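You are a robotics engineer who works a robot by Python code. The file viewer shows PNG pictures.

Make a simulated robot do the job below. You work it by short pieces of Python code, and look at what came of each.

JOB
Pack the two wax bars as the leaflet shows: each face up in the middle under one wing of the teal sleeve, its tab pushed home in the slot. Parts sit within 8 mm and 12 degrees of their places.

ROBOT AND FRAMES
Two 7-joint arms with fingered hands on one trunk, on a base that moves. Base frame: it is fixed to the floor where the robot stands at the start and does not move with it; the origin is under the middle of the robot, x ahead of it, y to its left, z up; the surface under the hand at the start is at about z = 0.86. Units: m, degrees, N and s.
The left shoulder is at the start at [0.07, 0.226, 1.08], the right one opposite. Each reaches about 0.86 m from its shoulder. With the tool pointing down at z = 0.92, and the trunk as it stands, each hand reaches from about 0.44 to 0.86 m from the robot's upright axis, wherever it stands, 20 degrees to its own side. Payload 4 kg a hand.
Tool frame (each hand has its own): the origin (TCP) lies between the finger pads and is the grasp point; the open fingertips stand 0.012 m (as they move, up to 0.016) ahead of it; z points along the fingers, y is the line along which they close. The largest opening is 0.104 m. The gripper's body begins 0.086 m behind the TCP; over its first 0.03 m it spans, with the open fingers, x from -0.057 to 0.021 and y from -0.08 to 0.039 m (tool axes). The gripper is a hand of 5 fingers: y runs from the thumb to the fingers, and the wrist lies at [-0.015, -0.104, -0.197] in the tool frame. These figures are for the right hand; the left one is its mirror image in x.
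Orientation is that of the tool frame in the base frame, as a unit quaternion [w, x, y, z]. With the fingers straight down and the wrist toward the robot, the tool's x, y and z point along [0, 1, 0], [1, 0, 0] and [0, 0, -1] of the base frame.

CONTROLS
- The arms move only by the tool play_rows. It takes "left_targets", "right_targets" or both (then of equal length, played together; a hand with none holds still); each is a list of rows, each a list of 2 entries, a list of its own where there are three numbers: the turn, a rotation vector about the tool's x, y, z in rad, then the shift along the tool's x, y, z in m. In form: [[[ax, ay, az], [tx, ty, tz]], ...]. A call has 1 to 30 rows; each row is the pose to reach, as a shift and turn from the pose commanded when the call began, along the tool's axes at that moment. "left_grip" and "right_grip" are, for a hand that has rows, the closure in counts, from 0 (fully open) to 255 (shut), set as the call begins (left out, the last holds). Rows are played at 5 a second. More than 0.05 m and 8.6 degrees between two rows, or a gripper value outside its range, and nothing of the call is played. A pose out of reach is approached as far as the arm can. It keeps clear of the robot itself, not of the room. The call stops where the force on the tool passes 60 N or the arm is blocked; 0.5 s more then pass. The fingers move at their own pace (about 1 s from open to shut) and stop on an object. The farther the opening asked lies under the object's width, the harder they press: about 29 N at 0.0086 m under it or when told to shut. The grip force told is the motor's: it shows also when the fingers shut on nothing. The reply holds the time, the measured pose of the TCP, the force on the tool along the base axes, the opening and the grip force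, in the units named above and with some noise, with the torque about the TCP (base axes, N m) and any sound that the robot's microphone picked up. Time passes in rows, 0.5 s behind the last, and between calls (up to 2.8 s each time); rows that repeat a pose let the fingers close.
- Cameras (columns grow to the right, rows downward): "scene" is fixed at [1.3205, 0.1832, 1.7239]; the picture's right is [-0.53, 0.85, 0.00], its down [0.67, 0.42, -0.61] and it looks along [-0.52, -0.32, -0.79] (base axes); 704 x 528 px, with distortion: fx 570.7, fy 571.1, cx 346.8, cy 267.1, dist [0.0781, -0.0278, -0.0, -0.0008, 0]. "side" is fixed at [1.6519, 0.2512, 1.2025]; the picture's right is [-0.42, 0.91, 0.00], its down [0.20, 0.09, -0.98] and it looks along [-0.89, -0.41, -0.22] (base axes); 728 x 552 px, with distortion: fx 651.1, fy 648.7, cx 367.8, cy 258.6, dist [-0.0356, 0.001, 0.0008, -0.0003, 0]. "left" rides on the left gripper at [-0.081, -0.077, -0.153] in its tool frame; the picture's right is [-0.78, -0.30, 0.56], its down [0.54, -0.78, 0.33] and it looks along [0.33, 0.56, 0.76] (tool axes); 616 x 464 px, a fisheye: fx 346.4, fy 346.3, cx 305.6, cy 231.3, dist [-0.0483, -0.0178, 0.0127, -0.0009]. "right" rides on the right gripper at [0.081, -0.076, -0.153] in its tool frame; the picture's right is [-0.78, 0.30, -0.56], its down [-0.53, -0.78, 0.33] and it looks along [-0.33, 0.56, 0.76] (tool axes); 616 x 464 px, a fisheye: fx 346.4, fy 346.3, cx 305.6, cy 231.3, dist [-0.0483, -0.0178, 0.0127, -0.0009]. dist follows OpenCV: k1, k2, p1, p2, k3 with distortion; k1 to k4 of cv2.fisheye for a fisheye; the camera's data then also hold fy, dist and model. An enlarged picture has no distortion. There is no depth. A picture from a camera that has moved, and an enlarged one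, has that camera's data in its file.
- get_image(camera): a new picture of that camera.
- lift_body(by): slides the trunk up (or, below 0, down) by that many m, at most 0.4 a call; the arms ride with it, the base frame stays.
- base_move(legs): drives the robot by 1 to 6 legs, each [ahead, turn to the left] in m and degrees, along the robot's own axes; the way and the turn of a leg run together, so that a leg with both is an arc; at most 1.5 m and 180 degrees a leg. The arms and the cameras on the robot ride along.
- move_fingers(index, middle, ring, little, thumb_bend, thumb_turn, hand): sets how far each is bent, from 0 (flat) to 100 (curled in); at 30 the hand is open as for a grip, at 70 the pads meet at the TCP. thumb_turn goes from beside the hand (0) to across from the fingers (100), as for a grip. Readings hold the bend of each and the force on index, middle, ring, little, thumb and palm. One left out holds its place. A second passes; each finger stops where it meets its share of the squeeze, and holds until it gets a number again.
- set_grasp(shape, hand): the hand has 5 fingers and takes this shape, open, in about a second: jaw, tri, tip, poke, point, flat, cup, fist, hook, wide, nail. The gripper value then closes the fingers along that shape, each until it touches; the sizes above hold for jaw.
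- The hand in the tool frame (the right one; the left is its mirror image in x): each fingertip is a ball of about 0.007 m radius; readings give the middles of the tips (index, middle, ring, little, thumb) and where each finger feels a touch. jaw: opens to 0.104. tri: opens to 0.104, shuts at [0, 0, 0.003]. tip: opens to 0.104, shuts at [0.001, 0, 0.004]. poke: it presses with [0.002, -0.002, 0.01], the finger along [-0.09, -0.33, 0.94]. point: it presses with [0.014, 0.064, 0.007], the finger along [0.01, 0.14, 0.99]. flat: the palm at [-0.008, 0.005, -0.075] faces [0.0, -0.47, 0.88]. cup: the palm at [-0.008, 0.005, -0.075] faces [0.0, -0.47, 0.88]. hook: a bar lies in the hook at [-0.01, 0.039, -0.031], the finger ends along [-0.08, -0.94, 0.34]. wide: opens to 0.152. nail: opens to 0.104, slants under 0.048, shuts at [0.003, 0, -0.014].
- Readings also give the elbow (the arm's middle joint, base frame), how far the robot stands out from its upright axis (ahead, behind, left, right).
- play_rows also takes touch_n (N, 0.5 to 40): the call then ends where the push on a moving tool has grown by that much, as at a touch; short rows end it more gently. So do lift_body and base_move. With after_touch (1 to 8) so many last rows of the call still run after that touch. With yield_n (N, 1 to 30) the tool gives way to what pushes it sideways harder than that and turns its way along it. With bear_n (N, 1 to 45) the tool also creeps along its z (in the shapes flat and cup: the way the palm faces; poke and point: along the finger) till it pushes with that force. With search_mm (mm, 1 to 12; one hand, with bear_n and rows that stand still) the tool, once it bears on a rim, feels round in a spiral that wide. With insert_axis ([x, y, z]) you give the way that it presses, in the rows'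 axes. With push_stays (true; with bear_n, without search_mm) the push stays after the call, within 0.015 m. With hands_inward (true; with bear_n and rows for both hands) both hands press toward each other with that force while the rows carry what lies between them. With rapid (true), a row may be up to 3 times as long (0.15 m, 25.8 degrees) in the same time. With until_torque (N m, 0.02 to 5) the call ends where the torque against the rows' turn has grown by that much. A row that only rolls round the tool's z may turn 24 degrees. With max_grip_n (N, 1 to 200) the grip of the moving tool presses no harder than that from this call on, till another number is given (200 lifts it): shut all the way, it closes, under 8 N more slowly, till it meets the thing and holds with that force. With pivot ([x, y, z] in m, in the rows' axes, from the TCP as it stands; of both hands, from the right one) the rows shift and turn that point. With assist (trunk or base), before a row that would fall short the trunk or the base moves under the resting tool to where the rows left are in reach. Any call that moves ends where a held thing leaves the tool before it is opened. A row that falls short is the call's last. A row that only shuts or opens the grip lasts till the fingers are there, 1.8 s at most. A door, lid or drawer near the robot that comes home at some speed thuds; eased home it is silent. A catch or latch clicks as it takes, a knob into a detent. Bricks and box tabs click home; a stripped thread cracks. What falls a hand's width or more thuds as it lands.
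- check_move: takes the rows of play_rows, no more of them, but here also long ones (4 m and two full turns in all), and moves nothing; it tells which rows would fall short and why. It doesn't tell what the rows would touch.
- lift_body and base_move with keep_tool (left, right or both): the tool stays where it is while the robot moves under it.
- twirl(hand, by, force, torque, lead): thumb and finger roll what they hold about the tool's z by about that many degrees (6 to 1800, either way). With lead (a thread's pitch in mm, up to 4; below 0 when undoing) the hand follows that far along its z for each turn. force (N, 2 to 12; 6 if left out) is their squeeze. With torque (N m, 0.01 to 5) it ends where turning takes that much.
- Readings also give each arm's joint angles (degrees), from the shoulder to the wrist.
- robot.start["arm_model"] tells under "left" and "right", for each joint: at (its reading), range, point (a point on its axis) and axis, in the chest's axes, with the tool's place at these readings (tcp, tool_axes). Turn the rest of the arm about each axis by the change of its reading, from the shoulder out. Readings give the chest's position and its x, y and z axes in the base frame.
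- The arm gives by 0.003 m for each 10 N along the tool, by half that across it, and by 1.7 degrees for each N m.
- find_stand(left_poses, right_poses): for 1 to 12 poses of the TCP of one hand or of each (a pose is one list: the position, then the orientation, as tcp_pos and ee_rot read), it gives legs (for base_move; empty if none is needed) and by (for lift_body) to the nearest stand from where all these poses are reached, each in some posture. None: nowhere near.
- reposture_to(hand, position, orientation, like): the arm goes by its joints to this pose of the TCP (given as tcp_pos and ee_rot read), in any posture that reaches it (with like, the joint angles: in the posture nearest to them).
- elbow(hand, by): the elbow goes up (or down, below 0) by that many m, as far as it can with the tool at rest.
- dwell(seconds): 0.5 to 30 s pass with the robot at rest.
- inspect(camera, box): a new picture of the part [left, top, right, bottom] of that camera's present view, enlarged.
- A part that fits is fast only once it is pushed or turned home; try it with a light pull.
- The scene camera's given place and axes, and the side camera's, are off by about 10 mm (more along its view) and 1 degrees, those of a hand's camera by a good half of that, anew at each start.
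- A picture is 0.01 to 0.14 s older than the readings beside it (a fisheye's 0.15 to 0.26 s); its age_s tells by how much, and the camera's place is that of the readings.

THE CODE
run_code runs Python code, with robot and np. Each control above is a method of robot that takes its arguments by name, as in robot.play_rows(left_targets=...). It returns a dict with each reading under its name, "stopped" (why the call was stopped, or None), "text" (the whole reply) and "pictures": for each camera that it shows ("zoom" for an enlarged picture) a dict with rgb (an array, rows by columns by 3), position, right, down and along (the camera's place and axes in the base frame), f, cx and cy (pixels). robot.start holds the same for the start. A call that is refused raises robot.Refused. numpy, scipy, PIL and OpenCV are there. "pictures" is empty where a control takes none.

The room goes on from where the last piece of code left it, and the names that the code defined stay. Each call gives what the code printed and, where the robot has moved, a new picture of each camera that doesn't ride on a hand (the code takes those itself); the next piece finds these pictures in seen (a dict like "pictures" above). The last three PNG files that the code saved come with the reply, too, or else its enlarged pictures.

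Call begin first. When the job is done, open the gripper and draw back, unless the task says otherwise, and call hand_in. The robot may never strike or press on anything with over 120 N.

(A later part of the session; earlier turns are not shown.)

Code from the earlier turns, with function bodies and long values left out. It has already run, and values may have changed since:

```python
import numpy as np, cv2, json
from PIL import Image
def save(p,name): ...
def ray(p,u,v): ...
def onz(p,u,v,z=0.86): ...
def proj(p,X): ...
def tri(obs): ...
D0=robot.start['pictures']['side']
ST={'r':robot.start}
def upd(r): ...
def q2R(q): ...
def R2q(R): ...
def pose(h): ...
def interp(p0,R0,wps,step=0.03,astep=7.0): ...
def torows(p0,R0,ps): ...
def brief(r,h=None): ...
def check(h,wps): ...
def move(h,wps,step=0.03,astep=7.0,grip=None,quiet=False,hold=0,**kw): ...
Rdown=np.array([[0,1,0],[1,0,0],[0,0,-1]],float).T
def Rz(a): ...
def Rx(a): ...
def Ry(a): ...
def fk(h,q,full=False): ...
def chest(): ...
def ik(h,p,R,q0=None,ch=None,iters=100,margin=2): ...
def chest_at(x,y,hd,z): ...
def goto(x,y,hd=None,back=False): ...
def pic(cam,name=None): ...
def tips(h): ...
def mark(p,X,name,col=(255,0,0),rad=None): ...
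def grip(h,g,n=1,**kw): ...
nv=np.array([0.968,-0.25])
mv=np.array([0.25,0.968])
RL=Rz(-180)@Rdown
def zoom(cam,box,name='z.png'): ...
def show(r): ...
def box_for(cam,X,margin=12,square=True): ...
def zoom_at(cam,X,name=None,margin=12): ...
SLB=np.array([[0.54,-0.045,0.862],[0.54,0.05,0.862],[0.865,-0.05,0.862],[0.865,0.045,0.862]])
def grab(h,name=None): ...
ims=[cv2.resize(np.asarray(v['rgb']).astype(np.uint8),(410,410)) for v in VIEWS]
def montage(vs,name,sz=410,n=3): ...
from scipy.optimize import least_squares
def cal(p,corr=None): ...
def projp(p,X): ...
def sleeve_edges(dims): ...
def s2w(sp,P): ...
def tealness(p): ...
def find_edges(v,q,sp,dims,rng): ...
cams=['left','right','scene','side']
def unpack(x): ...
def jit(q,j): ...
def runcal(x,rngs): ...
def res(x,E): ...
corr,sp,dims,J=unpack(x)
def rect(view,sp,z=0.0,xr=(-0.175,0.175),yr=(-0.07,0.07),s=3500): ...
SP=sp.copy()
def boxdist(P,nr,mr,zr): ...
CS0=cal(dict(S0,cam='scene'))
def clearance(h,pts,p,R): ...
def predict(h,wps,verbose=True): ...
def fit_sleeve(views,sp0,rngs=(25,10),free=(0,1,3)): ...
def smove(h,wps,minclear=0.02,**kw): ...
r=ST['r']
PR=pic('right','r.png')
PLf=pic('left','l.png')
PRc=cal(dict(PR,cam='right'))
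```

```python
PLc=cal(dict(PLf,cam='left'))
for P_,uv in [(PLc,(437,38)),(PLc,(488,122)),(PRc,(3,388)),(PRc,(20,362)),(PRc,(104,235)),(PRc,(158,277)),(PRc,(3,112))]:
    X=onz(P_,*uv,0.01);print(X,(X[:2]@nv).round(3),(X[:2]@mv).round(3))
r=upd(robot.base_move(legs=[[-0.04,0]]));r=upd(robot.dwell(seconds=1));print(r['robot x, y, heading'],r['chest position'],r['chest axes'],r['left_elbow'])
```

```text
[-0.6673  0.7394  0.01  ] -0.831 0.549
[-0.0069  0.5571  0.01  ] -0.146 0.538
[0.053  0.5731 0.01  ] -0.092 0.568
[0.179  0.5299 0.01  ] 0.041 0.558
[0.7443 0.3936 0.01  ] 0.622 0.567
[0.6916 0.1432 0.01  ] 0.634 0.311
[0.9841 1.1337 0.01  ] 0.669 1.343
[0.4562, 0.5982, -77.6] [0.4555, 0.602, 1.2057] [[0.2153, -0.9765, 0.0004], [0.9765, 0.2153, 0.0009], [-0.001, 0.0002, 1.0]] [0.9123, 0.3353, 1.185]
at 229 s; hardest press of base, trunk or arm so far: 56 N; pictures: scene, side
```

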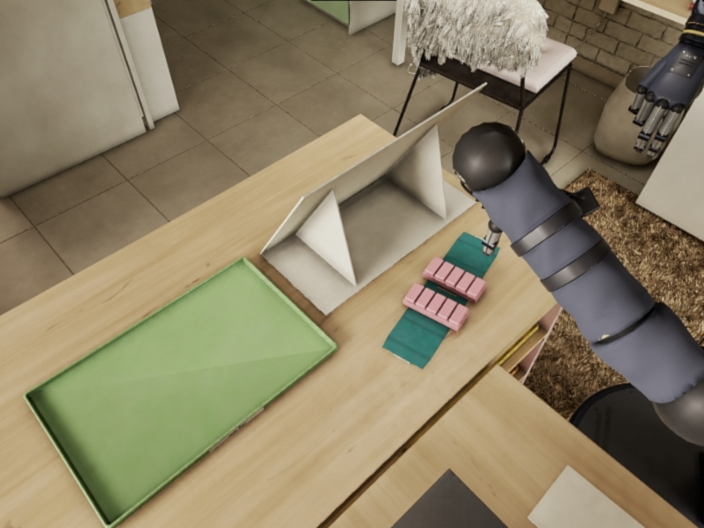

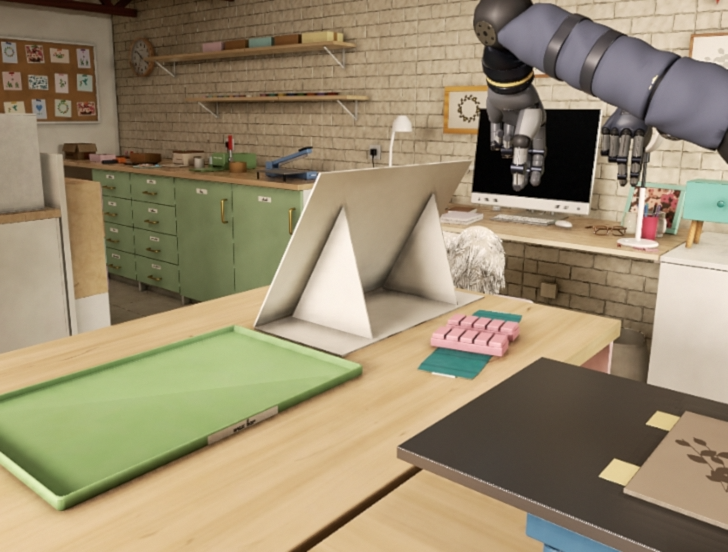

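```python
smove('left',[([0.80,0.0,1.10],RL)]);print(ST['r']['left_elbow'])
smove('right',[([0.50,0.10,1.0],Rz(-70)@Rdown)]);print(ST['r']['right_elbow'])
CD0=cal(dict(D0,cam='side'))
r=upd(robot.set_grasp(shape='nail',hand='right'));ims=[]
for g in (60,125,150,190,225,255):
    r=grip('right',g,n=2,max_grip_n=5);print(g,r['right_grip_width'],r['right_fingertips'],r['right_bend'])
    p,R=pose('right'); uv=proj(CD0,p)[0]
    v=zoom('side',[uv[0]-35,uv[1]-45,uv[0]+35,uv[1]+20],None);mark(cal(v),tips('right')[[0,4]],'t.png',rad=0.007);ims.append(np.array(Image.open('t.png'))[:,90:639])
montage(ims,'m.png')
```

```text
t=230.3 stopped=None
 left pos [0.7988, 0.0002, 1.1] q [0.0, -0.705, 0.709, 0.003] F [-0.4, 0.3, -0.2] w 0.0577 gf 0.1 ff [0.1, 0.0, 0.0, 0.0, 0.0, 0.0]
 left joints allow a turn about the tool's z of: [0.0, -210.0] | hardest press of base, trunk or arm so far: 56 N | stops so far: 1
[0.8149, 0.2773, 1.2339]
t=232.5 stopped=None
 right pos [0.5016, 0.0993, 0.9993] q [0.002, 0.985, 0.171, -0.002] F [-0.5, -0.2, 0.3] w 0.0466 gf 0.2 ff [0.1, 0.0, 0.0, 0.0, 0.0, 0.1]
 right joints allow a turn about the tool's z of: [130.0, -230.0] | hardest press of base, trunk or arm so far: 56 N | stops so far: 1
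[0.1439, 0.1746, 1.1571]
60 0.0804 [[-0.0003, 0.0474, 0.004], [-0.0093, -0.0046, -0.0467], [-0.0252, -0.0065, -0.0565], [-0.0368, -0.0072, -0.063], [0.0003, -0.0484, 0.0028]] [39.0, 93.0, 95.0, 96.0, 40.0, 99.0]
125 0.0533 [[-0.0007, 0.0326, -0.0099], [-0.0091, -0.0039, -0.0477], [-0.0252, -0.0065, -0.0565], [-0.0368, -0.0072, -0.063], [0.0007, -0.0342, -0.0114]] [56.0, 93.0, 95.0, 96.0, 38.0, 100.0]
150 0.0429 [[0.0007, 0.0289, -0.013], [-0.0093, -0.0039, -0.0469], [-0.0252, -0.0065, -0.0565], [-0.0368, -0.0072, -0.063], [0.0011, -0.0287, -0.0143]] [63.0, 93.0, 95.0, 96.0, 41.0, 100.0]
190 0.0262 [[0.0019, 0.0199, -0.0144], [-0.0093, -0.0039, -0.0469], [-0.0252, -0.0065, -0.0565], [-0.0368, -0.0072, -0.063], [0.002, -0.0211, -0.0154]] [71.0, 93.0, 95.0, 96.0, 50.0, 100.0]
225 0.0119 [[0.0036, 0.013, -0.0121], [-0.0098, -0.0033, -0.0474], [-0.0252, -0.0065, -0.0565], [-0.0368, -0.0072, -0.063], [0.0036, -0.0143, -0.0147]] [73.0, 93.0, 95.0, 96.0, 50.0, 100.0]
255 0.0002 [[0.0041, 0.0032, -0.0143], [-0.0078, -0.0045, -0.0503], [-0.025, -0.0076, -0.0586], [-0.0362, -0.008, -0.0637], [0.0029, -0.0075, -0.0151]] [76.0, 95.0, 97.0, 98.0, 50.0, 100.0]
at 245 s; hardest press of base, trunk or arm so far: 56 N; pictures: scene, side, t.png, m.png
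```

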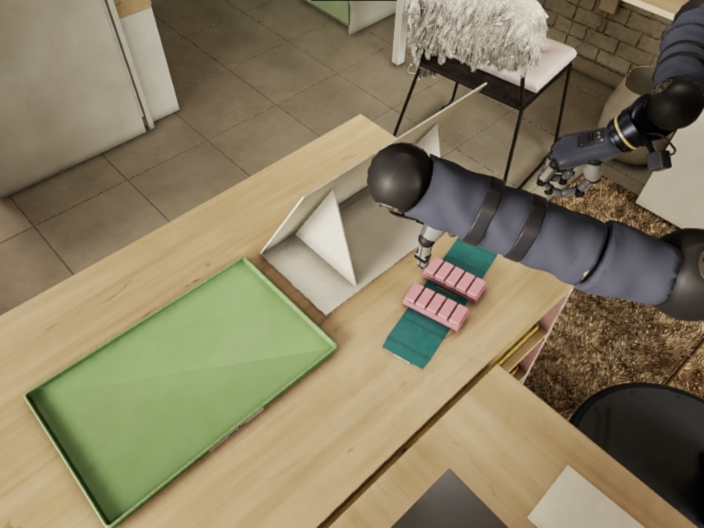

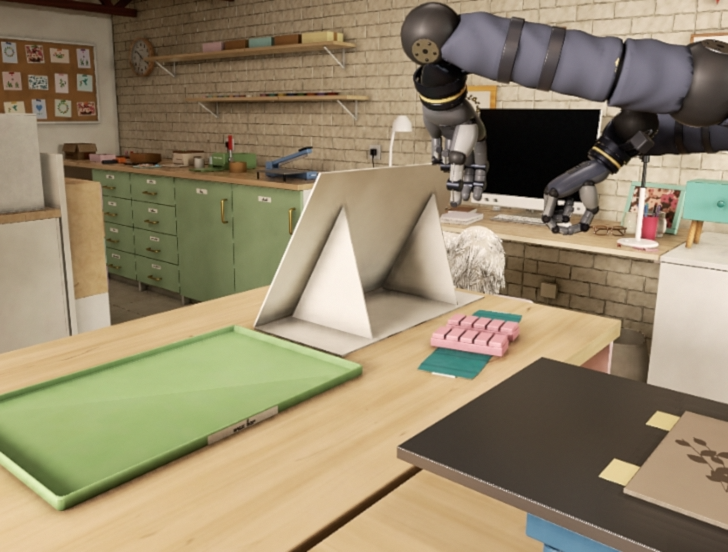

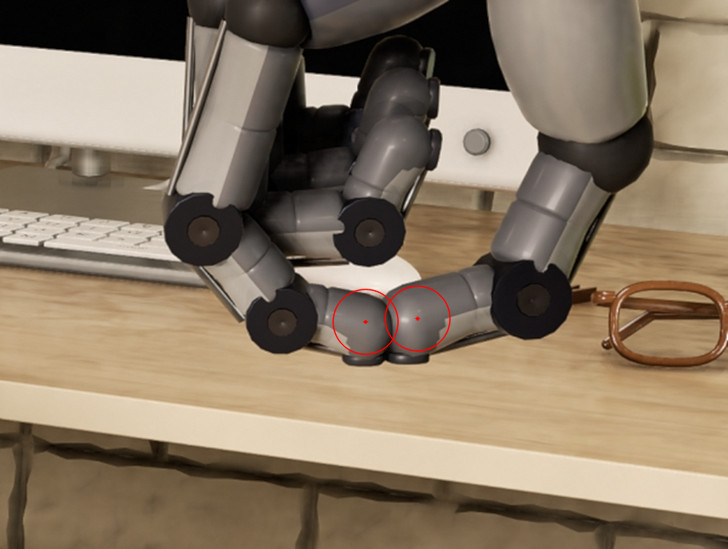

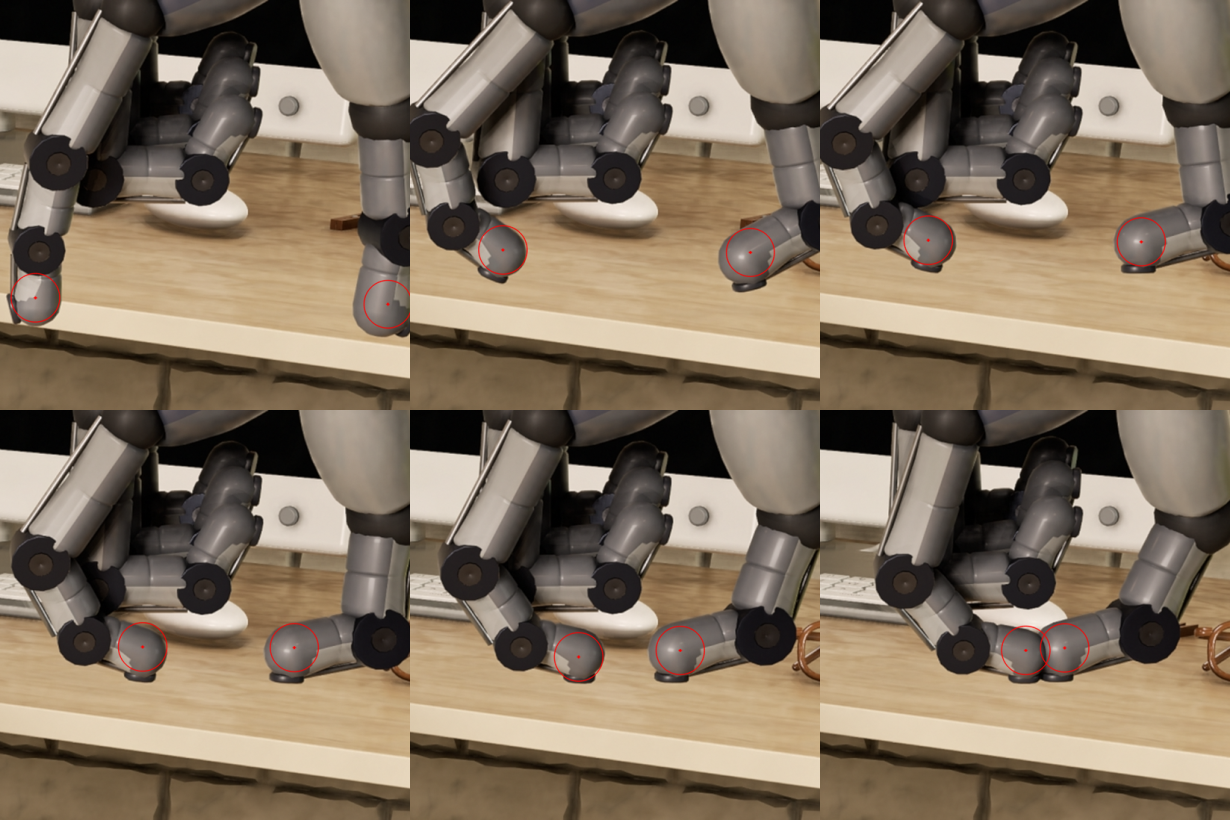

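```python
ims=[]
for shp in ('poke','point','hook','tip'):
    r=upd(robot.set_grasp(shape=shp,hand='right'));print(shp,r['right_fingertips'],r['right_bend'])
    p,R=pose('right'); uv=proj(CD0,p)[0]
    v=zoom('side',[uv[0]-55,uv[1]-70,uv[0]+55,uv[1]+15],None);mark(cal(v),tips('right'),'t.png',rad=0.007);ims.append(np.array(Image.open('t.png'))[:,90:639])
for g in (130,220):
    r=grip('right',g,n=2,max_grip_n=5);print(g,r['right_grip_width'],r['right_fingertips'])
    v=zoom('side',[uv[0]-55,uv[1]-70,uv[0]+55,uv[1]+15],None);mark(cal(v),tips('right'),'t.png',rad=0.007);ims.append(np.array(Image.open('t.png'))[:,90:639])
montage(ims,'m.png')
import os; os.remove('t.png')
zc=zoom('scene',[440,170,620,330],'z3.png')
```

```text
poke [[0.0029, 0.0055, 0.0045], [-0.0086, -0.0029, -0.0443], [-0.0245, -0.0071, -0.0522], [-0.0391, -0.0082, -0.0551], [0.0109, 0.0009, -0.0378]] [68.0, 91.0, 93.0, 92.0, 100.0, 94.0]
point [[0.0139, 0.0648, -0.0032], [-0.0107, -0.0071, -0.0555], [-0.0253, -0.0102, -0.0608], [-0.0376, -0.011, -0.062], [0.0204, 0.0341, -0.0288]] [27.0, 99.0, 98.0, 96.0, 98.0, 56.0]
hook [[0.0075, 0.0343, -0.0158], [-0.0105, 0.0385, -0.0079], [-0.0286, 0.0327, -0.0149], [-0.0478, 0.0251, -0.0294], [0.0495, 0.0487, -0.0424]] [58.0, 50.0, 56.0, 63.0, 77.0, 15.0]
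tip [[0.0009, 0.0569, 0.0025], [-0.0094, -0.0022, -0.0424], [-0.0256, -0.0059, -0.0524], [-0.0383, -0.0086, -0.0573], [0.0048, -0.0553, 0.0029]] [31.0, 90.0, 93.0, 93.0, 32.0, 94.0]
130 0.0492 [[0.0, 0.0319, 0.0049], [-0.0091, -0.0039, -0.0469], [-0.0253, -0.0073, -0.0539], [-0.0364, -0.008, -0.062], [0.0001, -0.0329, 0.0031]]
220 0.0153 [[-0.0003, 0.0141, 0.0039], [-0.0091, -0.0039, -0.0469], [-0.0253, -0.0073, -0.0539], [-0.0357, -0.0078, -0.0624], [-0.0004, -0.0146, 0.0033]]
at 254 s; hardest press of base, trunk or arm so far: 56 N; pictures: scene, side, m.png, z3.png
```

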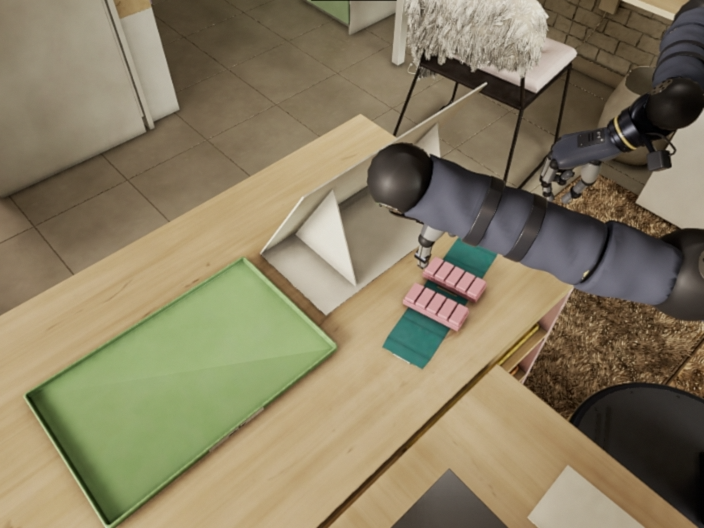

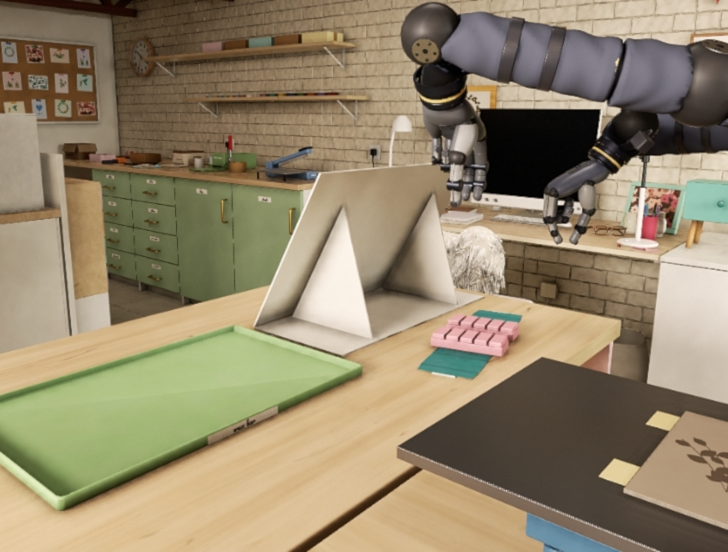

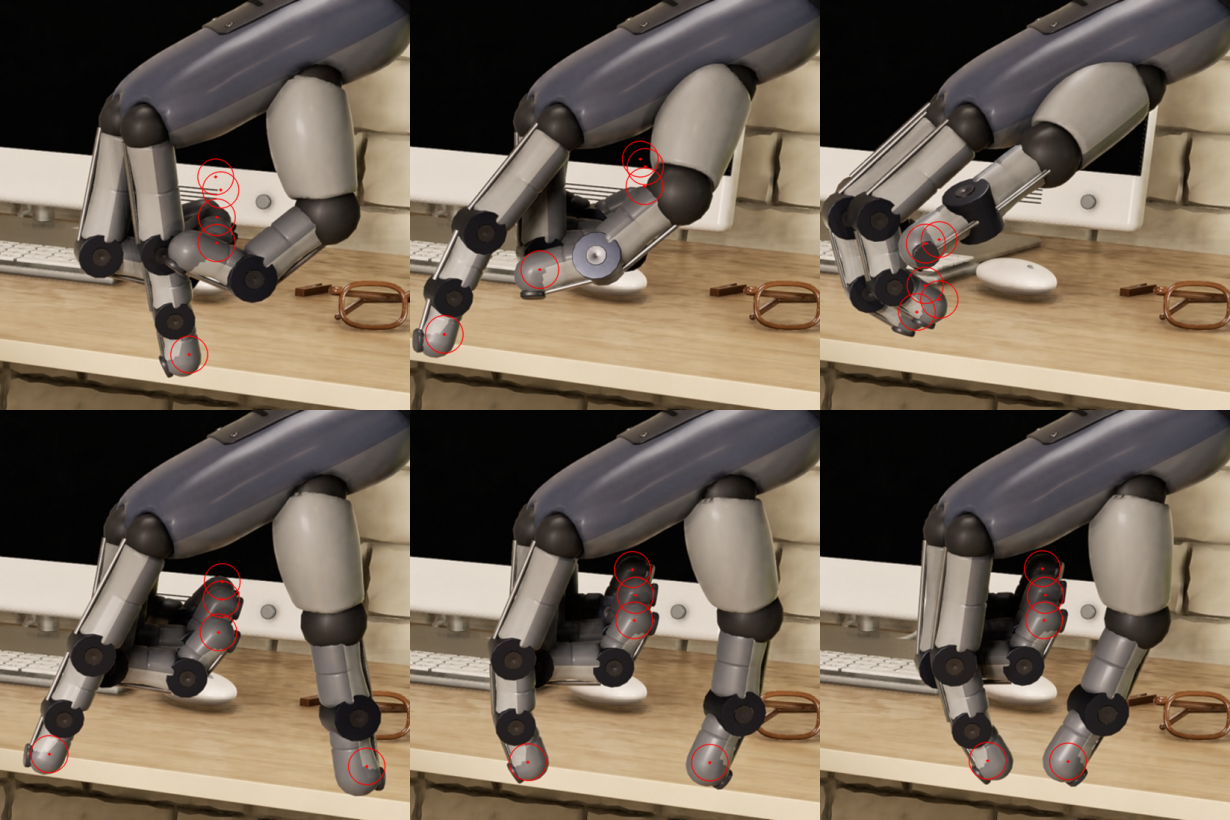

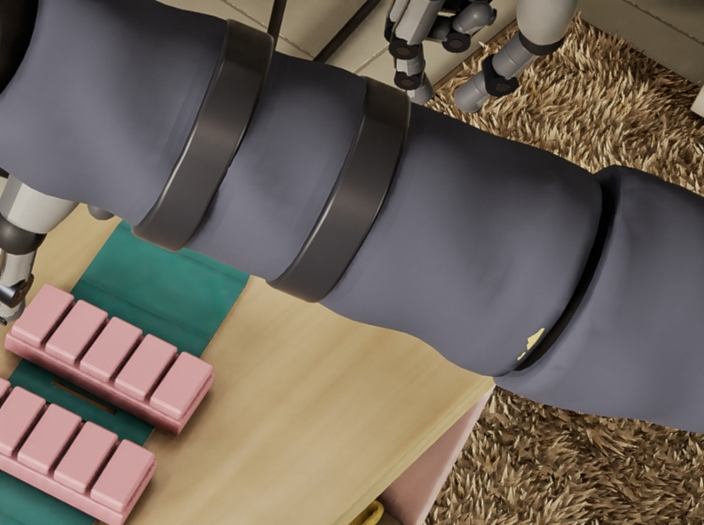

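```python
r=upd(robot.move_fingers(index=0,middle=100,ring=100,little=100,thumb_bend=100,thumb_turn=56,hand='right'));r=upd(robot.dwell(seconds=0.6));print(r['right_fingertips'],r['right_bend'])
ims=[]
def prof():
    p,R=pose('right'); uv=proj(CD0,p)[0]
    v=zoom('side',[uv[0]-65,uv[1]-75,uv[0]+45,uv[1]+10],None);mark(cal(v),tips('right'),'t.png',rad=0.007);ims.append(np.array(Image.open('t.png'))[:,40:589]);os.remove('t.png')
prof()
r=upd(robot.move_fingers(index=12,thumb_bend=100,thumb_turn=100,hand='right'));r=upd(robot.dwell(seconds=0.6));print(r['right_fingertips'],r['right_bend']);prof()
r=upd(robot.move_fingers(index=20,thumb_bend=0,thumb_turn=0,hand='right'));r=upd(robot.dwell(seconds=0.6));print(r['right_fingertips'],r['right_bend']);prof()
montage(ims,'m.png')
for uv in [(590,263),(540,233),(500,209),(560,302),(520,341)]:
    X=onz(CS0,*uv,0.8605);print(X,(X[:2]@nv).round(4),(X[:2]@mv).round(4))
C0=np.array([0.544,0.0906]);av=np.array([np.cos(np.radians(30.5)),np.sin(np.radians(30.5))])
for (x,y,hd,cz) in [(0.456,0.60,-77.6,1.2),(0.265,0.565,-59.5,1.2),(0.24,0.61,-59.5,1.2),(0.33,0.60,-66,1.2)]:
    ch=chest_at(x,y,hd,cz);print((x,y,hd,cz))
    for h,yaw,u in [('right',30.5,-0.26),('right',30.5,-0.10),('right',30.5,0.02),('left',-149.5,0.26),('left',-149.5,0.10),('left',-149.5,-0.02)]:
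        q0=np.array(robot.start[h+'_joint angles']);P=np.r_[C0+u*av,0.85]
        for a in np.linspace(hd,yaw,5):
            q,e,ea,pts=ik(h,P,Rz(a)@Rdown,q0=q0,ch=ch);q0=q
        print('  ',h,u,q.round(0),round(e,4),round(ea,1),pts[3].round(2),{k:round(float(v),2) for k,v in clearance(h,pts,P,Rz(yaw)@Rdown).items()})
```

```text
[[0.0045, 0.0329, 0.0058], [-0.0091, -0.0059, -0.0546], [-0.0244, -0.0091, -0.0607], [-0.0364, -0.01, -0.0672], [0.0106, 0.0197, -0.0136]] [48.0, 98.0, 99.0, 100.0, 82.0, 99.0]
[[0.0073, 0.0583, 0.0027], [-0.0088, -0.0064, -0.0582], [-0.0247, -0.01, -0.0617], [-0.0358, -0.01, -0.0659], [0.0134, 0.0311, -0.0225]] [31.0, 100.0, 100.0, 100.0, 100.0, 91.0]
[[0.0067, 0.0681, -0.0015], [-0.0088, -0.0064, -0.0582], [-0.0247, -0.01, -0.0617], [-0.0358, -0.01, -0.0659], [0.0263, -0.003, -0.0004]] [23.0, 100.0, 100.0, 100.0, 81.0, 83.0]
[0.4801 0.1983 0.8605] 0.4152 0.312
[0.4575 0.0914 0.8605] 0.4201 0.2029
[ 0.4381 -0.0019  0.8605] 0.4246 0.1077
[0.5989 0.1823 0.8605] 0.5342 0.3262
[0.7158 0.1532 0.8605] 0.6546 0.3272
(0.456, 0.6, -77.6, 1.2)
   right -0.26 [  66.   33.  -63.   44.  103.  -92. -101.] 0.0001 0.0 [0.15 0.19 1.08] {'press': 0.73, 'bed': 0.69, 'stand': 0.1, 'rib': 0.15}
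   right -0.1 [ 66.  32. -74.  71. 106. -75. -77.] 0.0 0.0 [0.15 0.19 1.08] {'press': 0.69, 'bed': 0.54, 'stand': 0.02, 'rib': 0.05}
   right 0.02 [ 70.  24. -84.  78. 105. -64. -63.] 0.0 0.0 [0.2  0.17 1.08] {'press': 0.57, 'bed': 0.43, 'stand': 0.06, 'rib': 0.07}
   left 0.26 [ 53.  68. -73. 113.  94. -48. -38.] 0.0001 0.0 [1.01 0.53 1.11] {'press': -0.01, 'bed': 0.1, 'stand': 0.34, 'rib': 0.3}
   left 0.1 [ 68.  43. -87. 104.  80. -46. -14.] 0.0 0.0 [0.95 0.4  1.09] {'press': 0.04, 'bed': 0.11, 'stand': 0.22, 'rib': 0.19}
   left -0.02 [ 71.  23. -89.  89.  77. -46.  -7.] 0.0 0.0 [0.86 0.32 1.09] {'press': 0.15, 'bed': 0.15, 'stand': 0.14, 'rib': 0.11}
(0.265, 0.565, -59.5, 1.2)
   right -0.26 [ 58.  48. -62.  74. 105. -75. -75.] 0.0 0.0 [0.01 0.1  1.07] {'press': 0.85, 'bed': 0.69, 'stand': 0.1, 'rib': 0.15}
   right -0.1 [ 65.  35. -75.  80. 100. -63. -56.] 0.0 0.0 [0.09 0.08 1.07] {'press': 0.69, 'bed': 0.54, 'stand': 0.02, 'rib': 0.05}
   right 0.02 [ 69.  20. -81.  74.  96. -57. -45.] 0.0 0.0 [0.17 0.09 1.08] {'press': 0.57, 'bed': 0.43, 'stand': 0.06, 'rib': 0.07}
   left 0.26 [ 59.  49. -64.  75. 106. -74. -75.] 0.0 0.0 [0.8  0.57 1.08] {'press': 0.15, 'bed': 0.12, 'stand': 0.34, 'rib': 0.3}
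   left 0.1 [ 66.  36. -77.  80. 101. -62. -56.] 0.0 0.0 [0.78 0.49 1.08] {'press': 0.21, 'bed': 0.23, 'stand': 0.22, 'rib': 0.19}
   left -0.02 [ 69.  20. -82.  74.  97. -57. -45.] 0.0 0.0 [0.73 0.41 1.08] {'press': 0.25, 'bed': 0.29, 'stand': 0.14, 'rib': 0.11}
(0.24, 0.61, -59.5, 1.2)
   right -0.26 [ 62.  39. -61.  57. 103. -80. -81.] 0.0 0.0 [0.04 0.13 1.07] {'press': 0.85, 'bed': 0.69, 'stand': 0.1, 'rib': 0.15}
   right -0.1 [ 65.  27. -70.  64. 100. -69. -64.] 0.0002 0.0 [0.11 0.13 1.07] {'press': 0.69, 'bed': 0.54, 'stand': 0.02, 'rib': 0.05}
   right 0.02 [ 68.  13. -74.  57.  96. -64. -56.] 0.0 0.0 [0.19 0.15 1.07] {'press': 0.57, 'bed': 0.43, 'stand': 0.06, 'rib': 0.07}
   left 0.26 [ 63.  39. -63.  57. 104. -79. -81.] 0.0 0.0 [0.76 0.55 1.07] {'press': 0.16, 'bed': 0.12, 'stand': 0.34, 'rib': 0.3}
   left 0.1 [ 66.  27. -72.  64. 101. -68. -64.] 0.0002 0.0 [0.73 0.49 1.07] {'press': 0.25, 'bed': 0.23, 'stand': 0.22, 'rib': 0.19}
   left -0.02 [ 69.  12. -76.  57.  97. -63. -56.] 0.0 0.0 [0.67 0.43 1.07] {'press': 0.31, 'bed': 0.32, 'stand': 0.14, 'rib': 0.11}
(0.33, 0.6, -66, 1.2)
   right -0.26 [ 61.  41. -61.  59. 104. -83. -86.] 0.0 0.0 [0.06 0.15 1.07] {'press': 0.83, 'bed': 0.69, 'stand': 0.1, 'rib': 0.15}
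   right -0.1 [ 65.  33. -73.  73. 103. -69. -66.] 0.0002 0.0 [0.11 0.14 1.07] {'press': 0.69, 'bed': 0.54, 'stand': 0.02, 'rib': 0.05}
   right 0.02 [ 69.  20. -80.  72. 100. -62. -55.] 0.0 0.0 [0.19 0.14 1.08] {'press': 0.57, 'bed': 0.43, 'stand': 0.06, 'rib': 0.07}
   left 0.26 [ 57.  55. -66.  86. 104. -65. -64.] 0.0 0.0 [0.87 0.57 1.08] {'press': 0.11, 'bed': 0.12, 'stand': 0.34, 'rib': 0.3}
   left 0.1 [ 66.  37. -79.  86.  96. -56. -44.] 0.0 0.0 [0.83 0.47 1.08] {'press': 0.15, 'bed': 0.21, 'stand': 0.22, 'rib': 0.19}
   left -0.02 [ 70.  20. -83.  76.  92. -53. -36.] 0.0 0.0 [0.77 0.39 1.08] {'press': 0.21, 'bed': 0.25, 'stand': 0.14, 'rib': 0.11}
at 260 s; hardest press of base, trunk or arm so far: 56 N; pictures: scene, side, m.png
```

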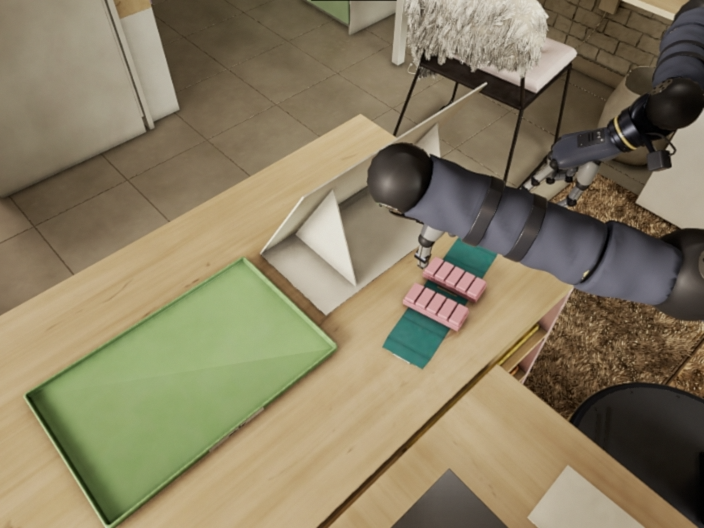

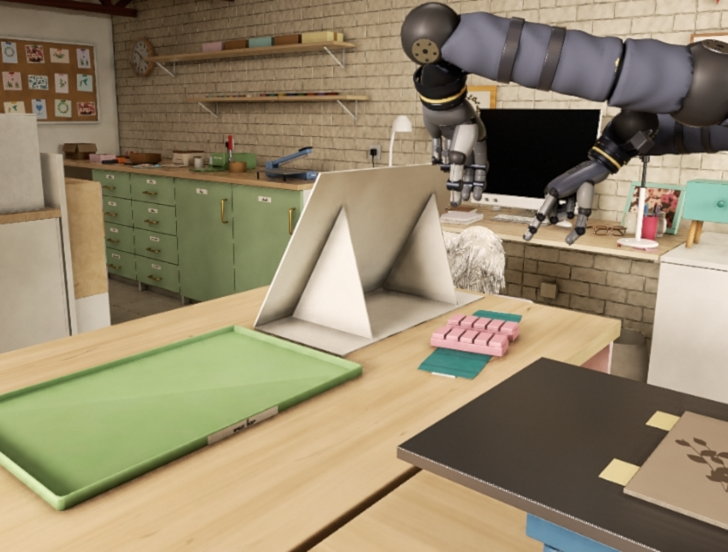

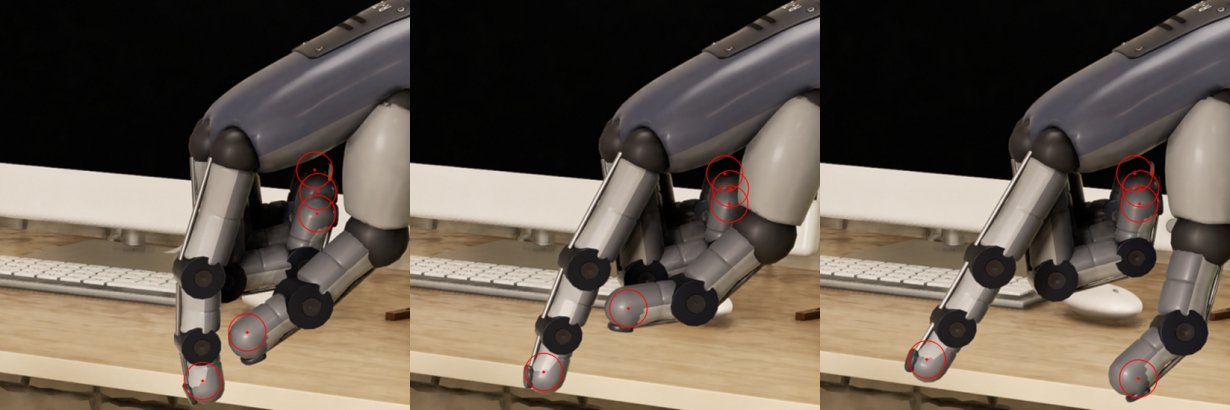

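```python
r=grip('right',130,n=1,max_grip_n=20)
r=upd(robot.set_grasp(shape='tip',hand='right'))
r=grip('left',112,n=1,max_grip_n=20)
r=upd(robot.set_grasp(shape='point',hand='left'));r=upd(robot.dwell(seconds=0.6));print(r['left_fingertips'])
def tiploc(h,i=0): return np.array(ST['r'][h+'_fingertips'][i])
def tcp_for(h,ball,R,tl=None): return np.array(ball)-R@(tiploc(h) if tl is None else tl)
def Wp(u,v,z,sp=None): return s2w(SP if sp is None else sp,np.array([[u,v,z]]))[0]
def toS(X,sp=None):
    sp=SP if sp is None else sp
    return (np.atleast_2d(X)-np.array(sp[:3]))@Rz(sp[3])
Rn=Rz(-165)@Rdown
smove('left',[(tcp_for('left',Wp(0.078,0,0.07),Rn),Rn)],step=0.02);print(ST['r']['left_elbow'])
smove('left',[(tcp_for('left',Wp(0.076,0,0.0105),Rn),Rn)],step=0.008,hold=2);print(toS(tips('left')))
v=zoom_at('left',Wp(0.06,0,0.01)+np.array([[0.04,0.06,0],[-0.06,-0.06,0]]),'z1.png')
v2=zoom_at('right',Wp(0.0,0,0.01)+np.array([[0.1,0.06,0],[-0.06,-0.06,0]]),'z2.png')
```

```text
[[-0.014, 0.0616, -0.0004], [0.0102, -0.0068, -0.0586], [0.0249, -0.0092, -0.0633], [0.0366, -0.0099, -0.0671], [-0.0176, 0.0302, -0.027]]
t=268.4 stopped=None
 left pos [0.8373, -0.0002, 0.9329] q [0.003, 0.795, -0.607, 0.0] F [-0.1, -0.5, -0.1] w 0.0961 gf 0.1 ff [0.0, 0.1, 0.0, 0.1, 0.0, 0.0]
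 left joints allow a turn about the tool's z of: [10.0, -200.0] | hardest press of base, trunk or arm so far: 56 N | stops so far: 1
[0.8814, 0.3191, 1.1309]
t=271.2 stopped=None
 left pos [0.8373, 0.003, 0.8722] q [-0.002, 0.792, -0.611, 0.002] F [0.2, -0.5, 0.4] w 0.0961 gf 0.0 ff [0.0, 0.1, 0.0, 0.0, 0.0, 0.0]
 left joints allow a turn about the tool's z of: [0.0, -190.0] | hardest press of base, trunk or arm so far: 56 N | stops so far: 1
[[ 0.0767  0.0011  0.0098]
 [ 0.1488 -0.0044  0.0684]
 [ 0.1549 -0.0179  0.0731]
 [ 0.1586 -0.029   0.0769]
 [ 0.1059  0.0128  0.0366]]
at 274 s; hardest press of base, trunk or arm so far: 56 N; pictures: scene, side, z1.png, z2.png
```

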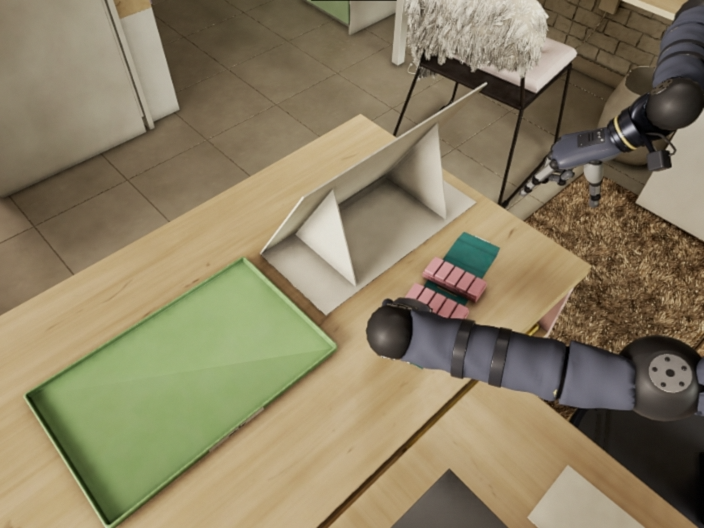

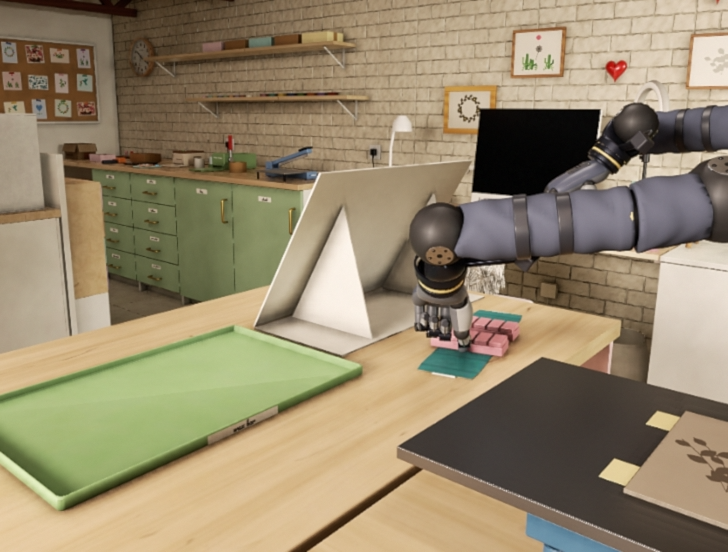

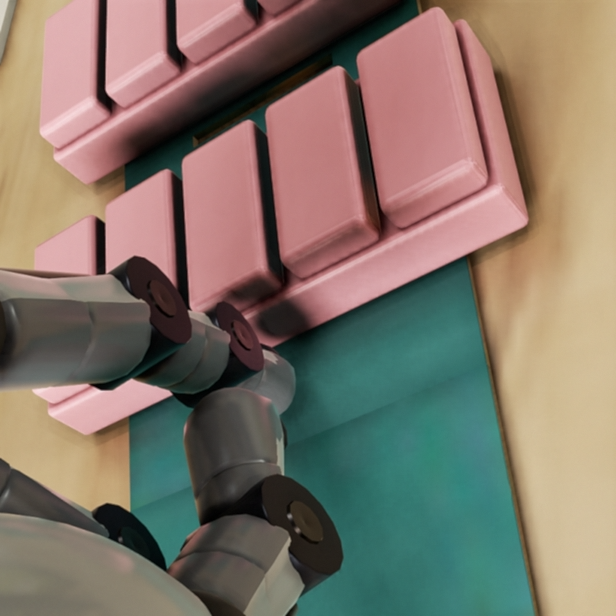

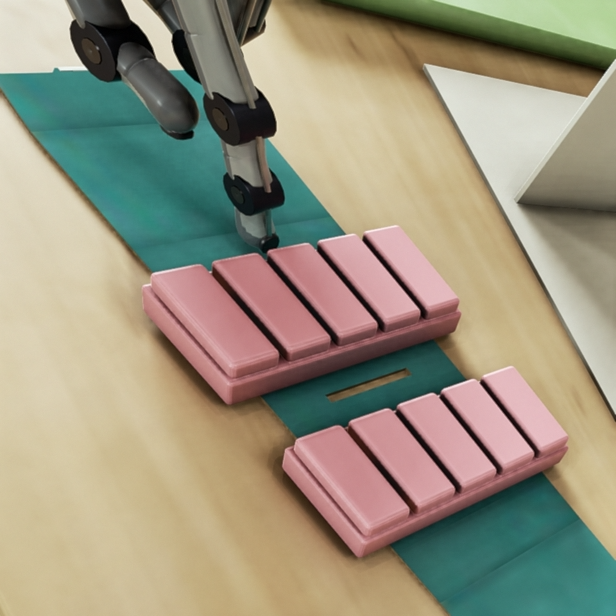

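```python
def pickS(v,uv,z=0.0,sp=None):
    sp=SP if sp is None else sp
    return toS(onz(cal(v),uv[0],uv[1],sp[2]+z),sp)[0]
print(pickS(v2,(228,405)),pickS(v2,(458,331)),pickS(v,(527,226)),pickS(v,(86,435)))
smove('left',[(tcp_for('left',Wp(0.0655,-0.001,0.0105),Rn),Rn)],step=0.0015,hold=2);print(toS(tips('left'))[0])
v2=zoom_at('right',Wp(0.0,0,0.01)+np.array([[0.1,0.06,0],[-0.06,-0.06,0]]),'z2.png')
v=zoom_at('left',Wp(0.06,0,0.01)+np.array([[0.04,0.06,0],[-0.06,-0.06,0]]),'z1.png')
Image.fromarray(np.vstack([rect(v2,SP,xr=(-0.1,0.1),s=5000)])).save('m.png')
```

```text
[0.0167 0.0539 0.    ] [ 0.0171 -0.0566  0.    ] [0.06   0.0542 0.    ] [ 0.0609 -0.0554  0.    ]
t=278.4 stopped=None
 left pos [0.8257, 0.0011, 0.8733] q [0.002, 0.794, -0.608, 0.0] F [0.3, 0.1, -0.1] w 0.0 gf 0.0 ff [0.3, 0.0, 0.0, 0.0, 0.0, 0.0]
 left joints allow a turn about the tool's z of: [0.0, -190.0] | hardest press of base, trunk or arm so far: 56 N | stops so far: 1
[ 0.0638 -0.0018  0.0109]
at 281 s; hardest press of base, trunk or arm so far: 56 N; pictures: scene, side, z2.png, z1.png, m.png
```

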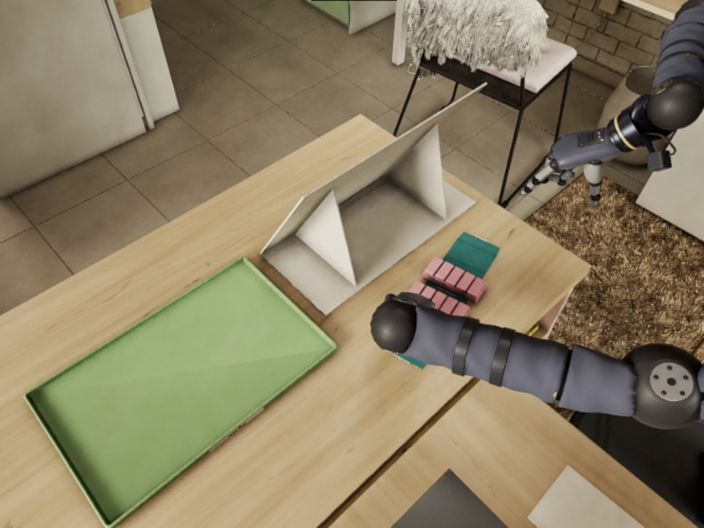

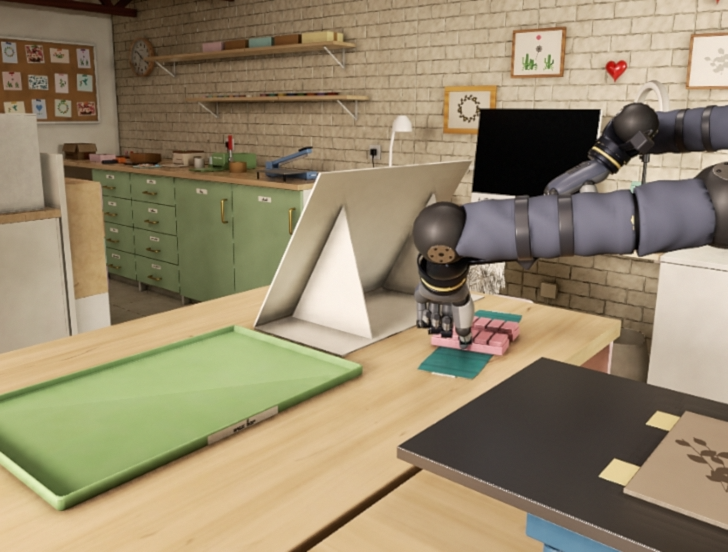

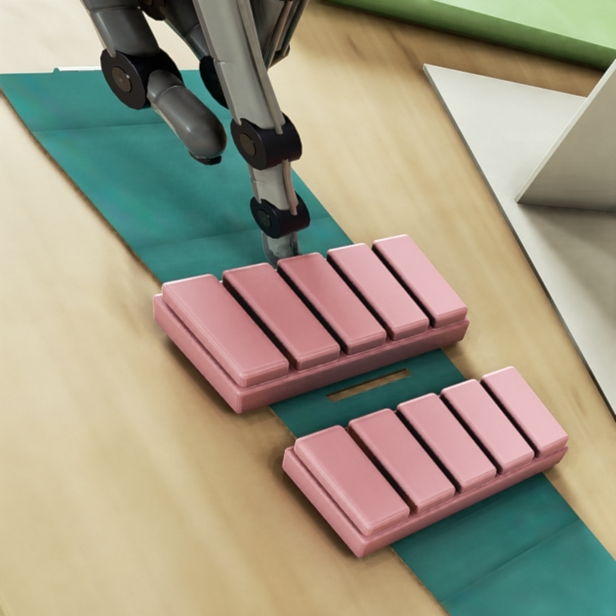

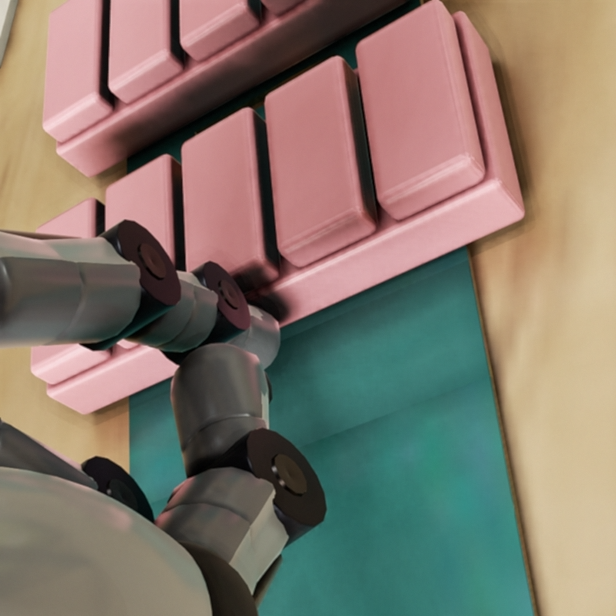

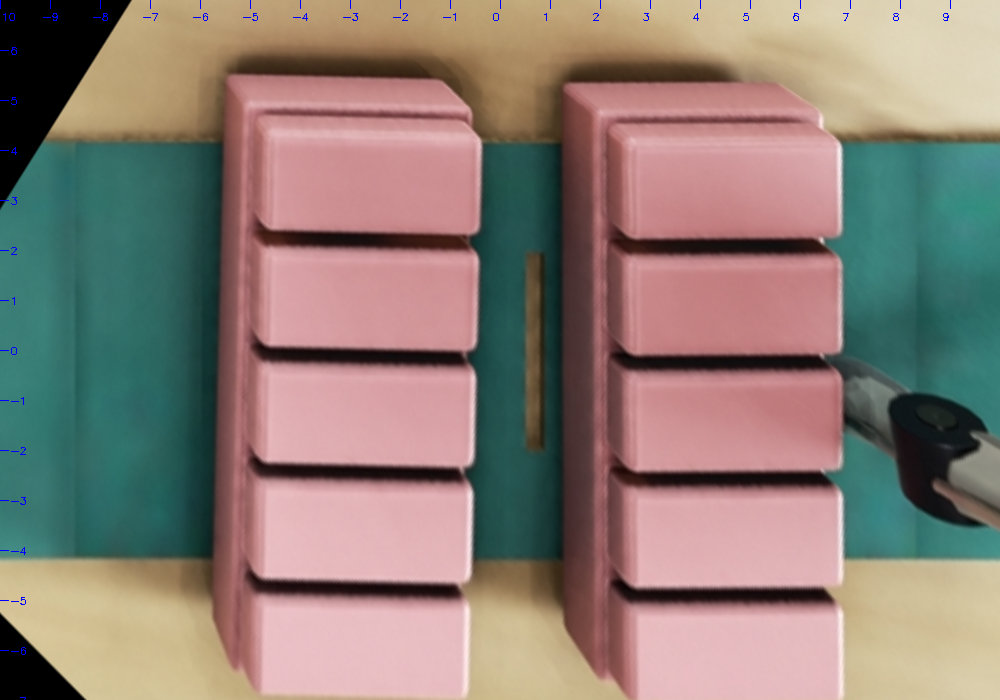

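```python
smove('left',[(tcp_for('left',Wp(0.075,0,0.012),Rn),Rn),(tcp_for('left',Wp(0.08,0,0.06),Rn),Rn)],step=0.008,quiet=True)
smove('left',[([0.88,0.06,1.05],Rz(-160)@Rdown)],step=0.02);print(ST['r']['left_elbow'])
r=grip('right',130,n=2);print(r['right_fingertips'])
Rg=Rz(SP[3]-90)@Rdown
predict('right',[(Wp(0,0,0.08),Rg),(Wp(0,0,0.012),Rg)])
smove('right',[(Wp(0.0005,0,0.08),Rg),(Wp(0.0005,0,0.04),Rg)],step=0.02);print(ST['r']['right_elbow'],ST['r']['right_joint angles'])
smove('right',[(Wp(0.0005,0,0.016),Rg)],step=0.005,hold=2);print(toS(tips('right'))[[0,4]])
v2=zoom_at('right',Wp(0.0,0,0.01)+np.array([[0.06,0.06,0],[-0.06,-0.06,0],[0.06,-0.06,0],[-0.06,0.06,0]]),'z2.png')
```

```text
left pred elbow [0.951 0.379 1.164] q [ 80.  42. -58.  57. 104. -93. -66.] err 0.0001 {'press': 0.043, 'bed': 0.118, 'stand': 0.143, 'rib': 0.134}
Traceback (most recent call last):
  File "code64", line 3, in <module>
    smove('left',[([0.88,0.06,1.05],Rz(-160)@Rdown)],step=0.02);print(ST['r']['left_elbow'])
    ~~~~~^^^^^^^^^^^^^^^^^^^^^^^^^^^^^^^^^^^^^^^^^^^^^^^^^^^^^^
  File "code57", line 6, in smove
    predict(h,wps); raise RuntimeError('unsafe or out of reach')
                    ^^^^^^^^^^^^^^^^^^^^^^^^^^^^^^^^^^^^^^^^^^^^
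RuntimeError: unsafe or out of reach
at 286 s; hardest press of base, trunk or arm so far: 56 N; pictures: scene, side
```

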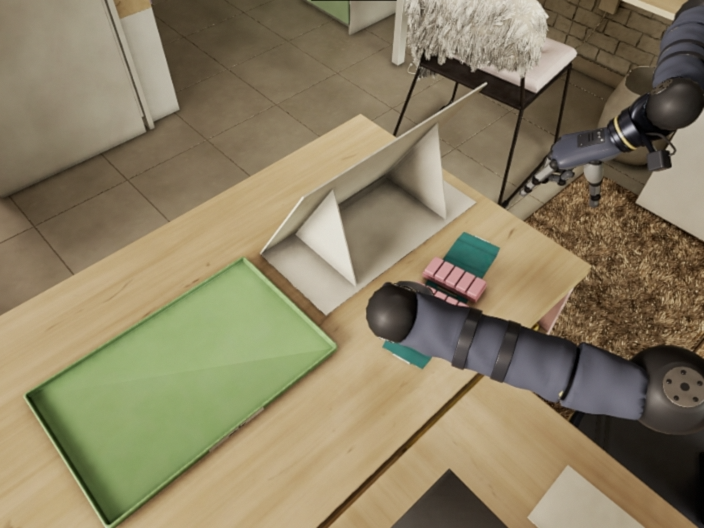

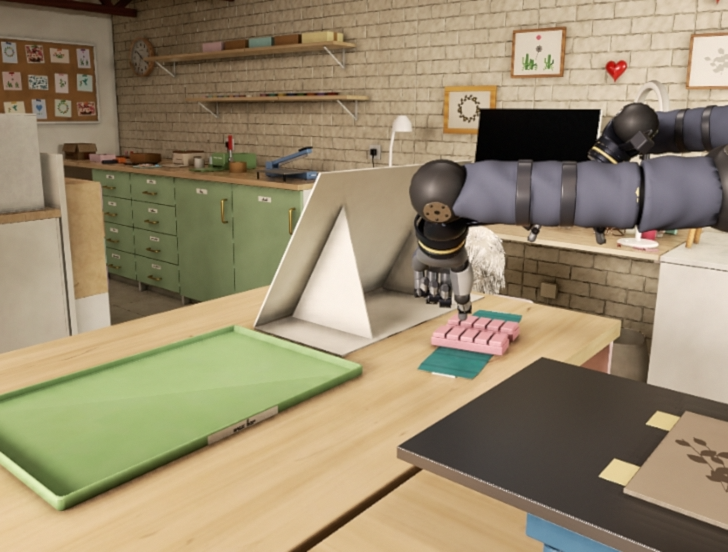

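```python
predict('left',[([0.87,-0.01,1.06],Rn)])
smove('left',[([0.87,-0.01,1.06],Rn)],step=0.02);print(ST['r']['left_elbow'])
r=grip('right',130,n=2);print(r['right_fingertips'])
Rg=Rz(SP[3]-90)@Rdown
predict('right',[(Wp(0,0,0.08),Rg),(Wp(0,0,0.012),Rg)])
smove('right',[(Wp(0.0005,0,0.08),Rg),(Wp(0.0005,0,0.04),Rg)],step=0.02);print(ST['r']['right_elbow'],ST['r']['right_joint angles'])
smove('right',[(Wp(0.0005,0,0.016),Rg)],step=0.005,hold=2);print(toS(tips('right'))[[0,4]])
v2=zoom_at('right',Wp(0.0,0,0.01)+np.array([[0.06,0.06,0],[-0.06,-0.06,0],[0.06,-0.06,0],[-0.06,0.06,0]]),'z2.png')
```

```text
left pred elbow [0.852 0.293 1.22 ] q [  95.   14.  -62.    2.   98. -100.  -95.] err 0.0069 {'press': 0.138, 'bed': 0.126, 'stand': 0.131, 'rib': 0.129}
left pred elbow [0.852 0.293 1.22 ] q [  95.   14.  -62.    2.   98. -100.  -95.] err 0.0069 {'press': 0.138, 'bed': 0.126, 'stand': 0.131, 'rib': 0.129}
Traceback (most recent call last):
  File "code65", line 3, in <module>
    smove('left',[([0.87,-0.01,1.06],Rn)],step=0.02);print(ST['r']['left_elbow'])
    ~~~~~^^^^^^^^^^^^^^^^^^^^^^^^^^^^^^^^^^^^^^^^^^^
  File "code57", line 6, in smove
    predict(h,wps); raise RuntimeError('unsafe or out of reach')
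                    ^^^^^^^^^^^^^^^^^^^^^^^^^^^^^^^^^^^^^^^^^^^^
RuntimeError: unsafe or out of reach
at 286 s; hardest press of base, trunk or arm so far: 56 N; pictures: none, as the robot has not moved
```

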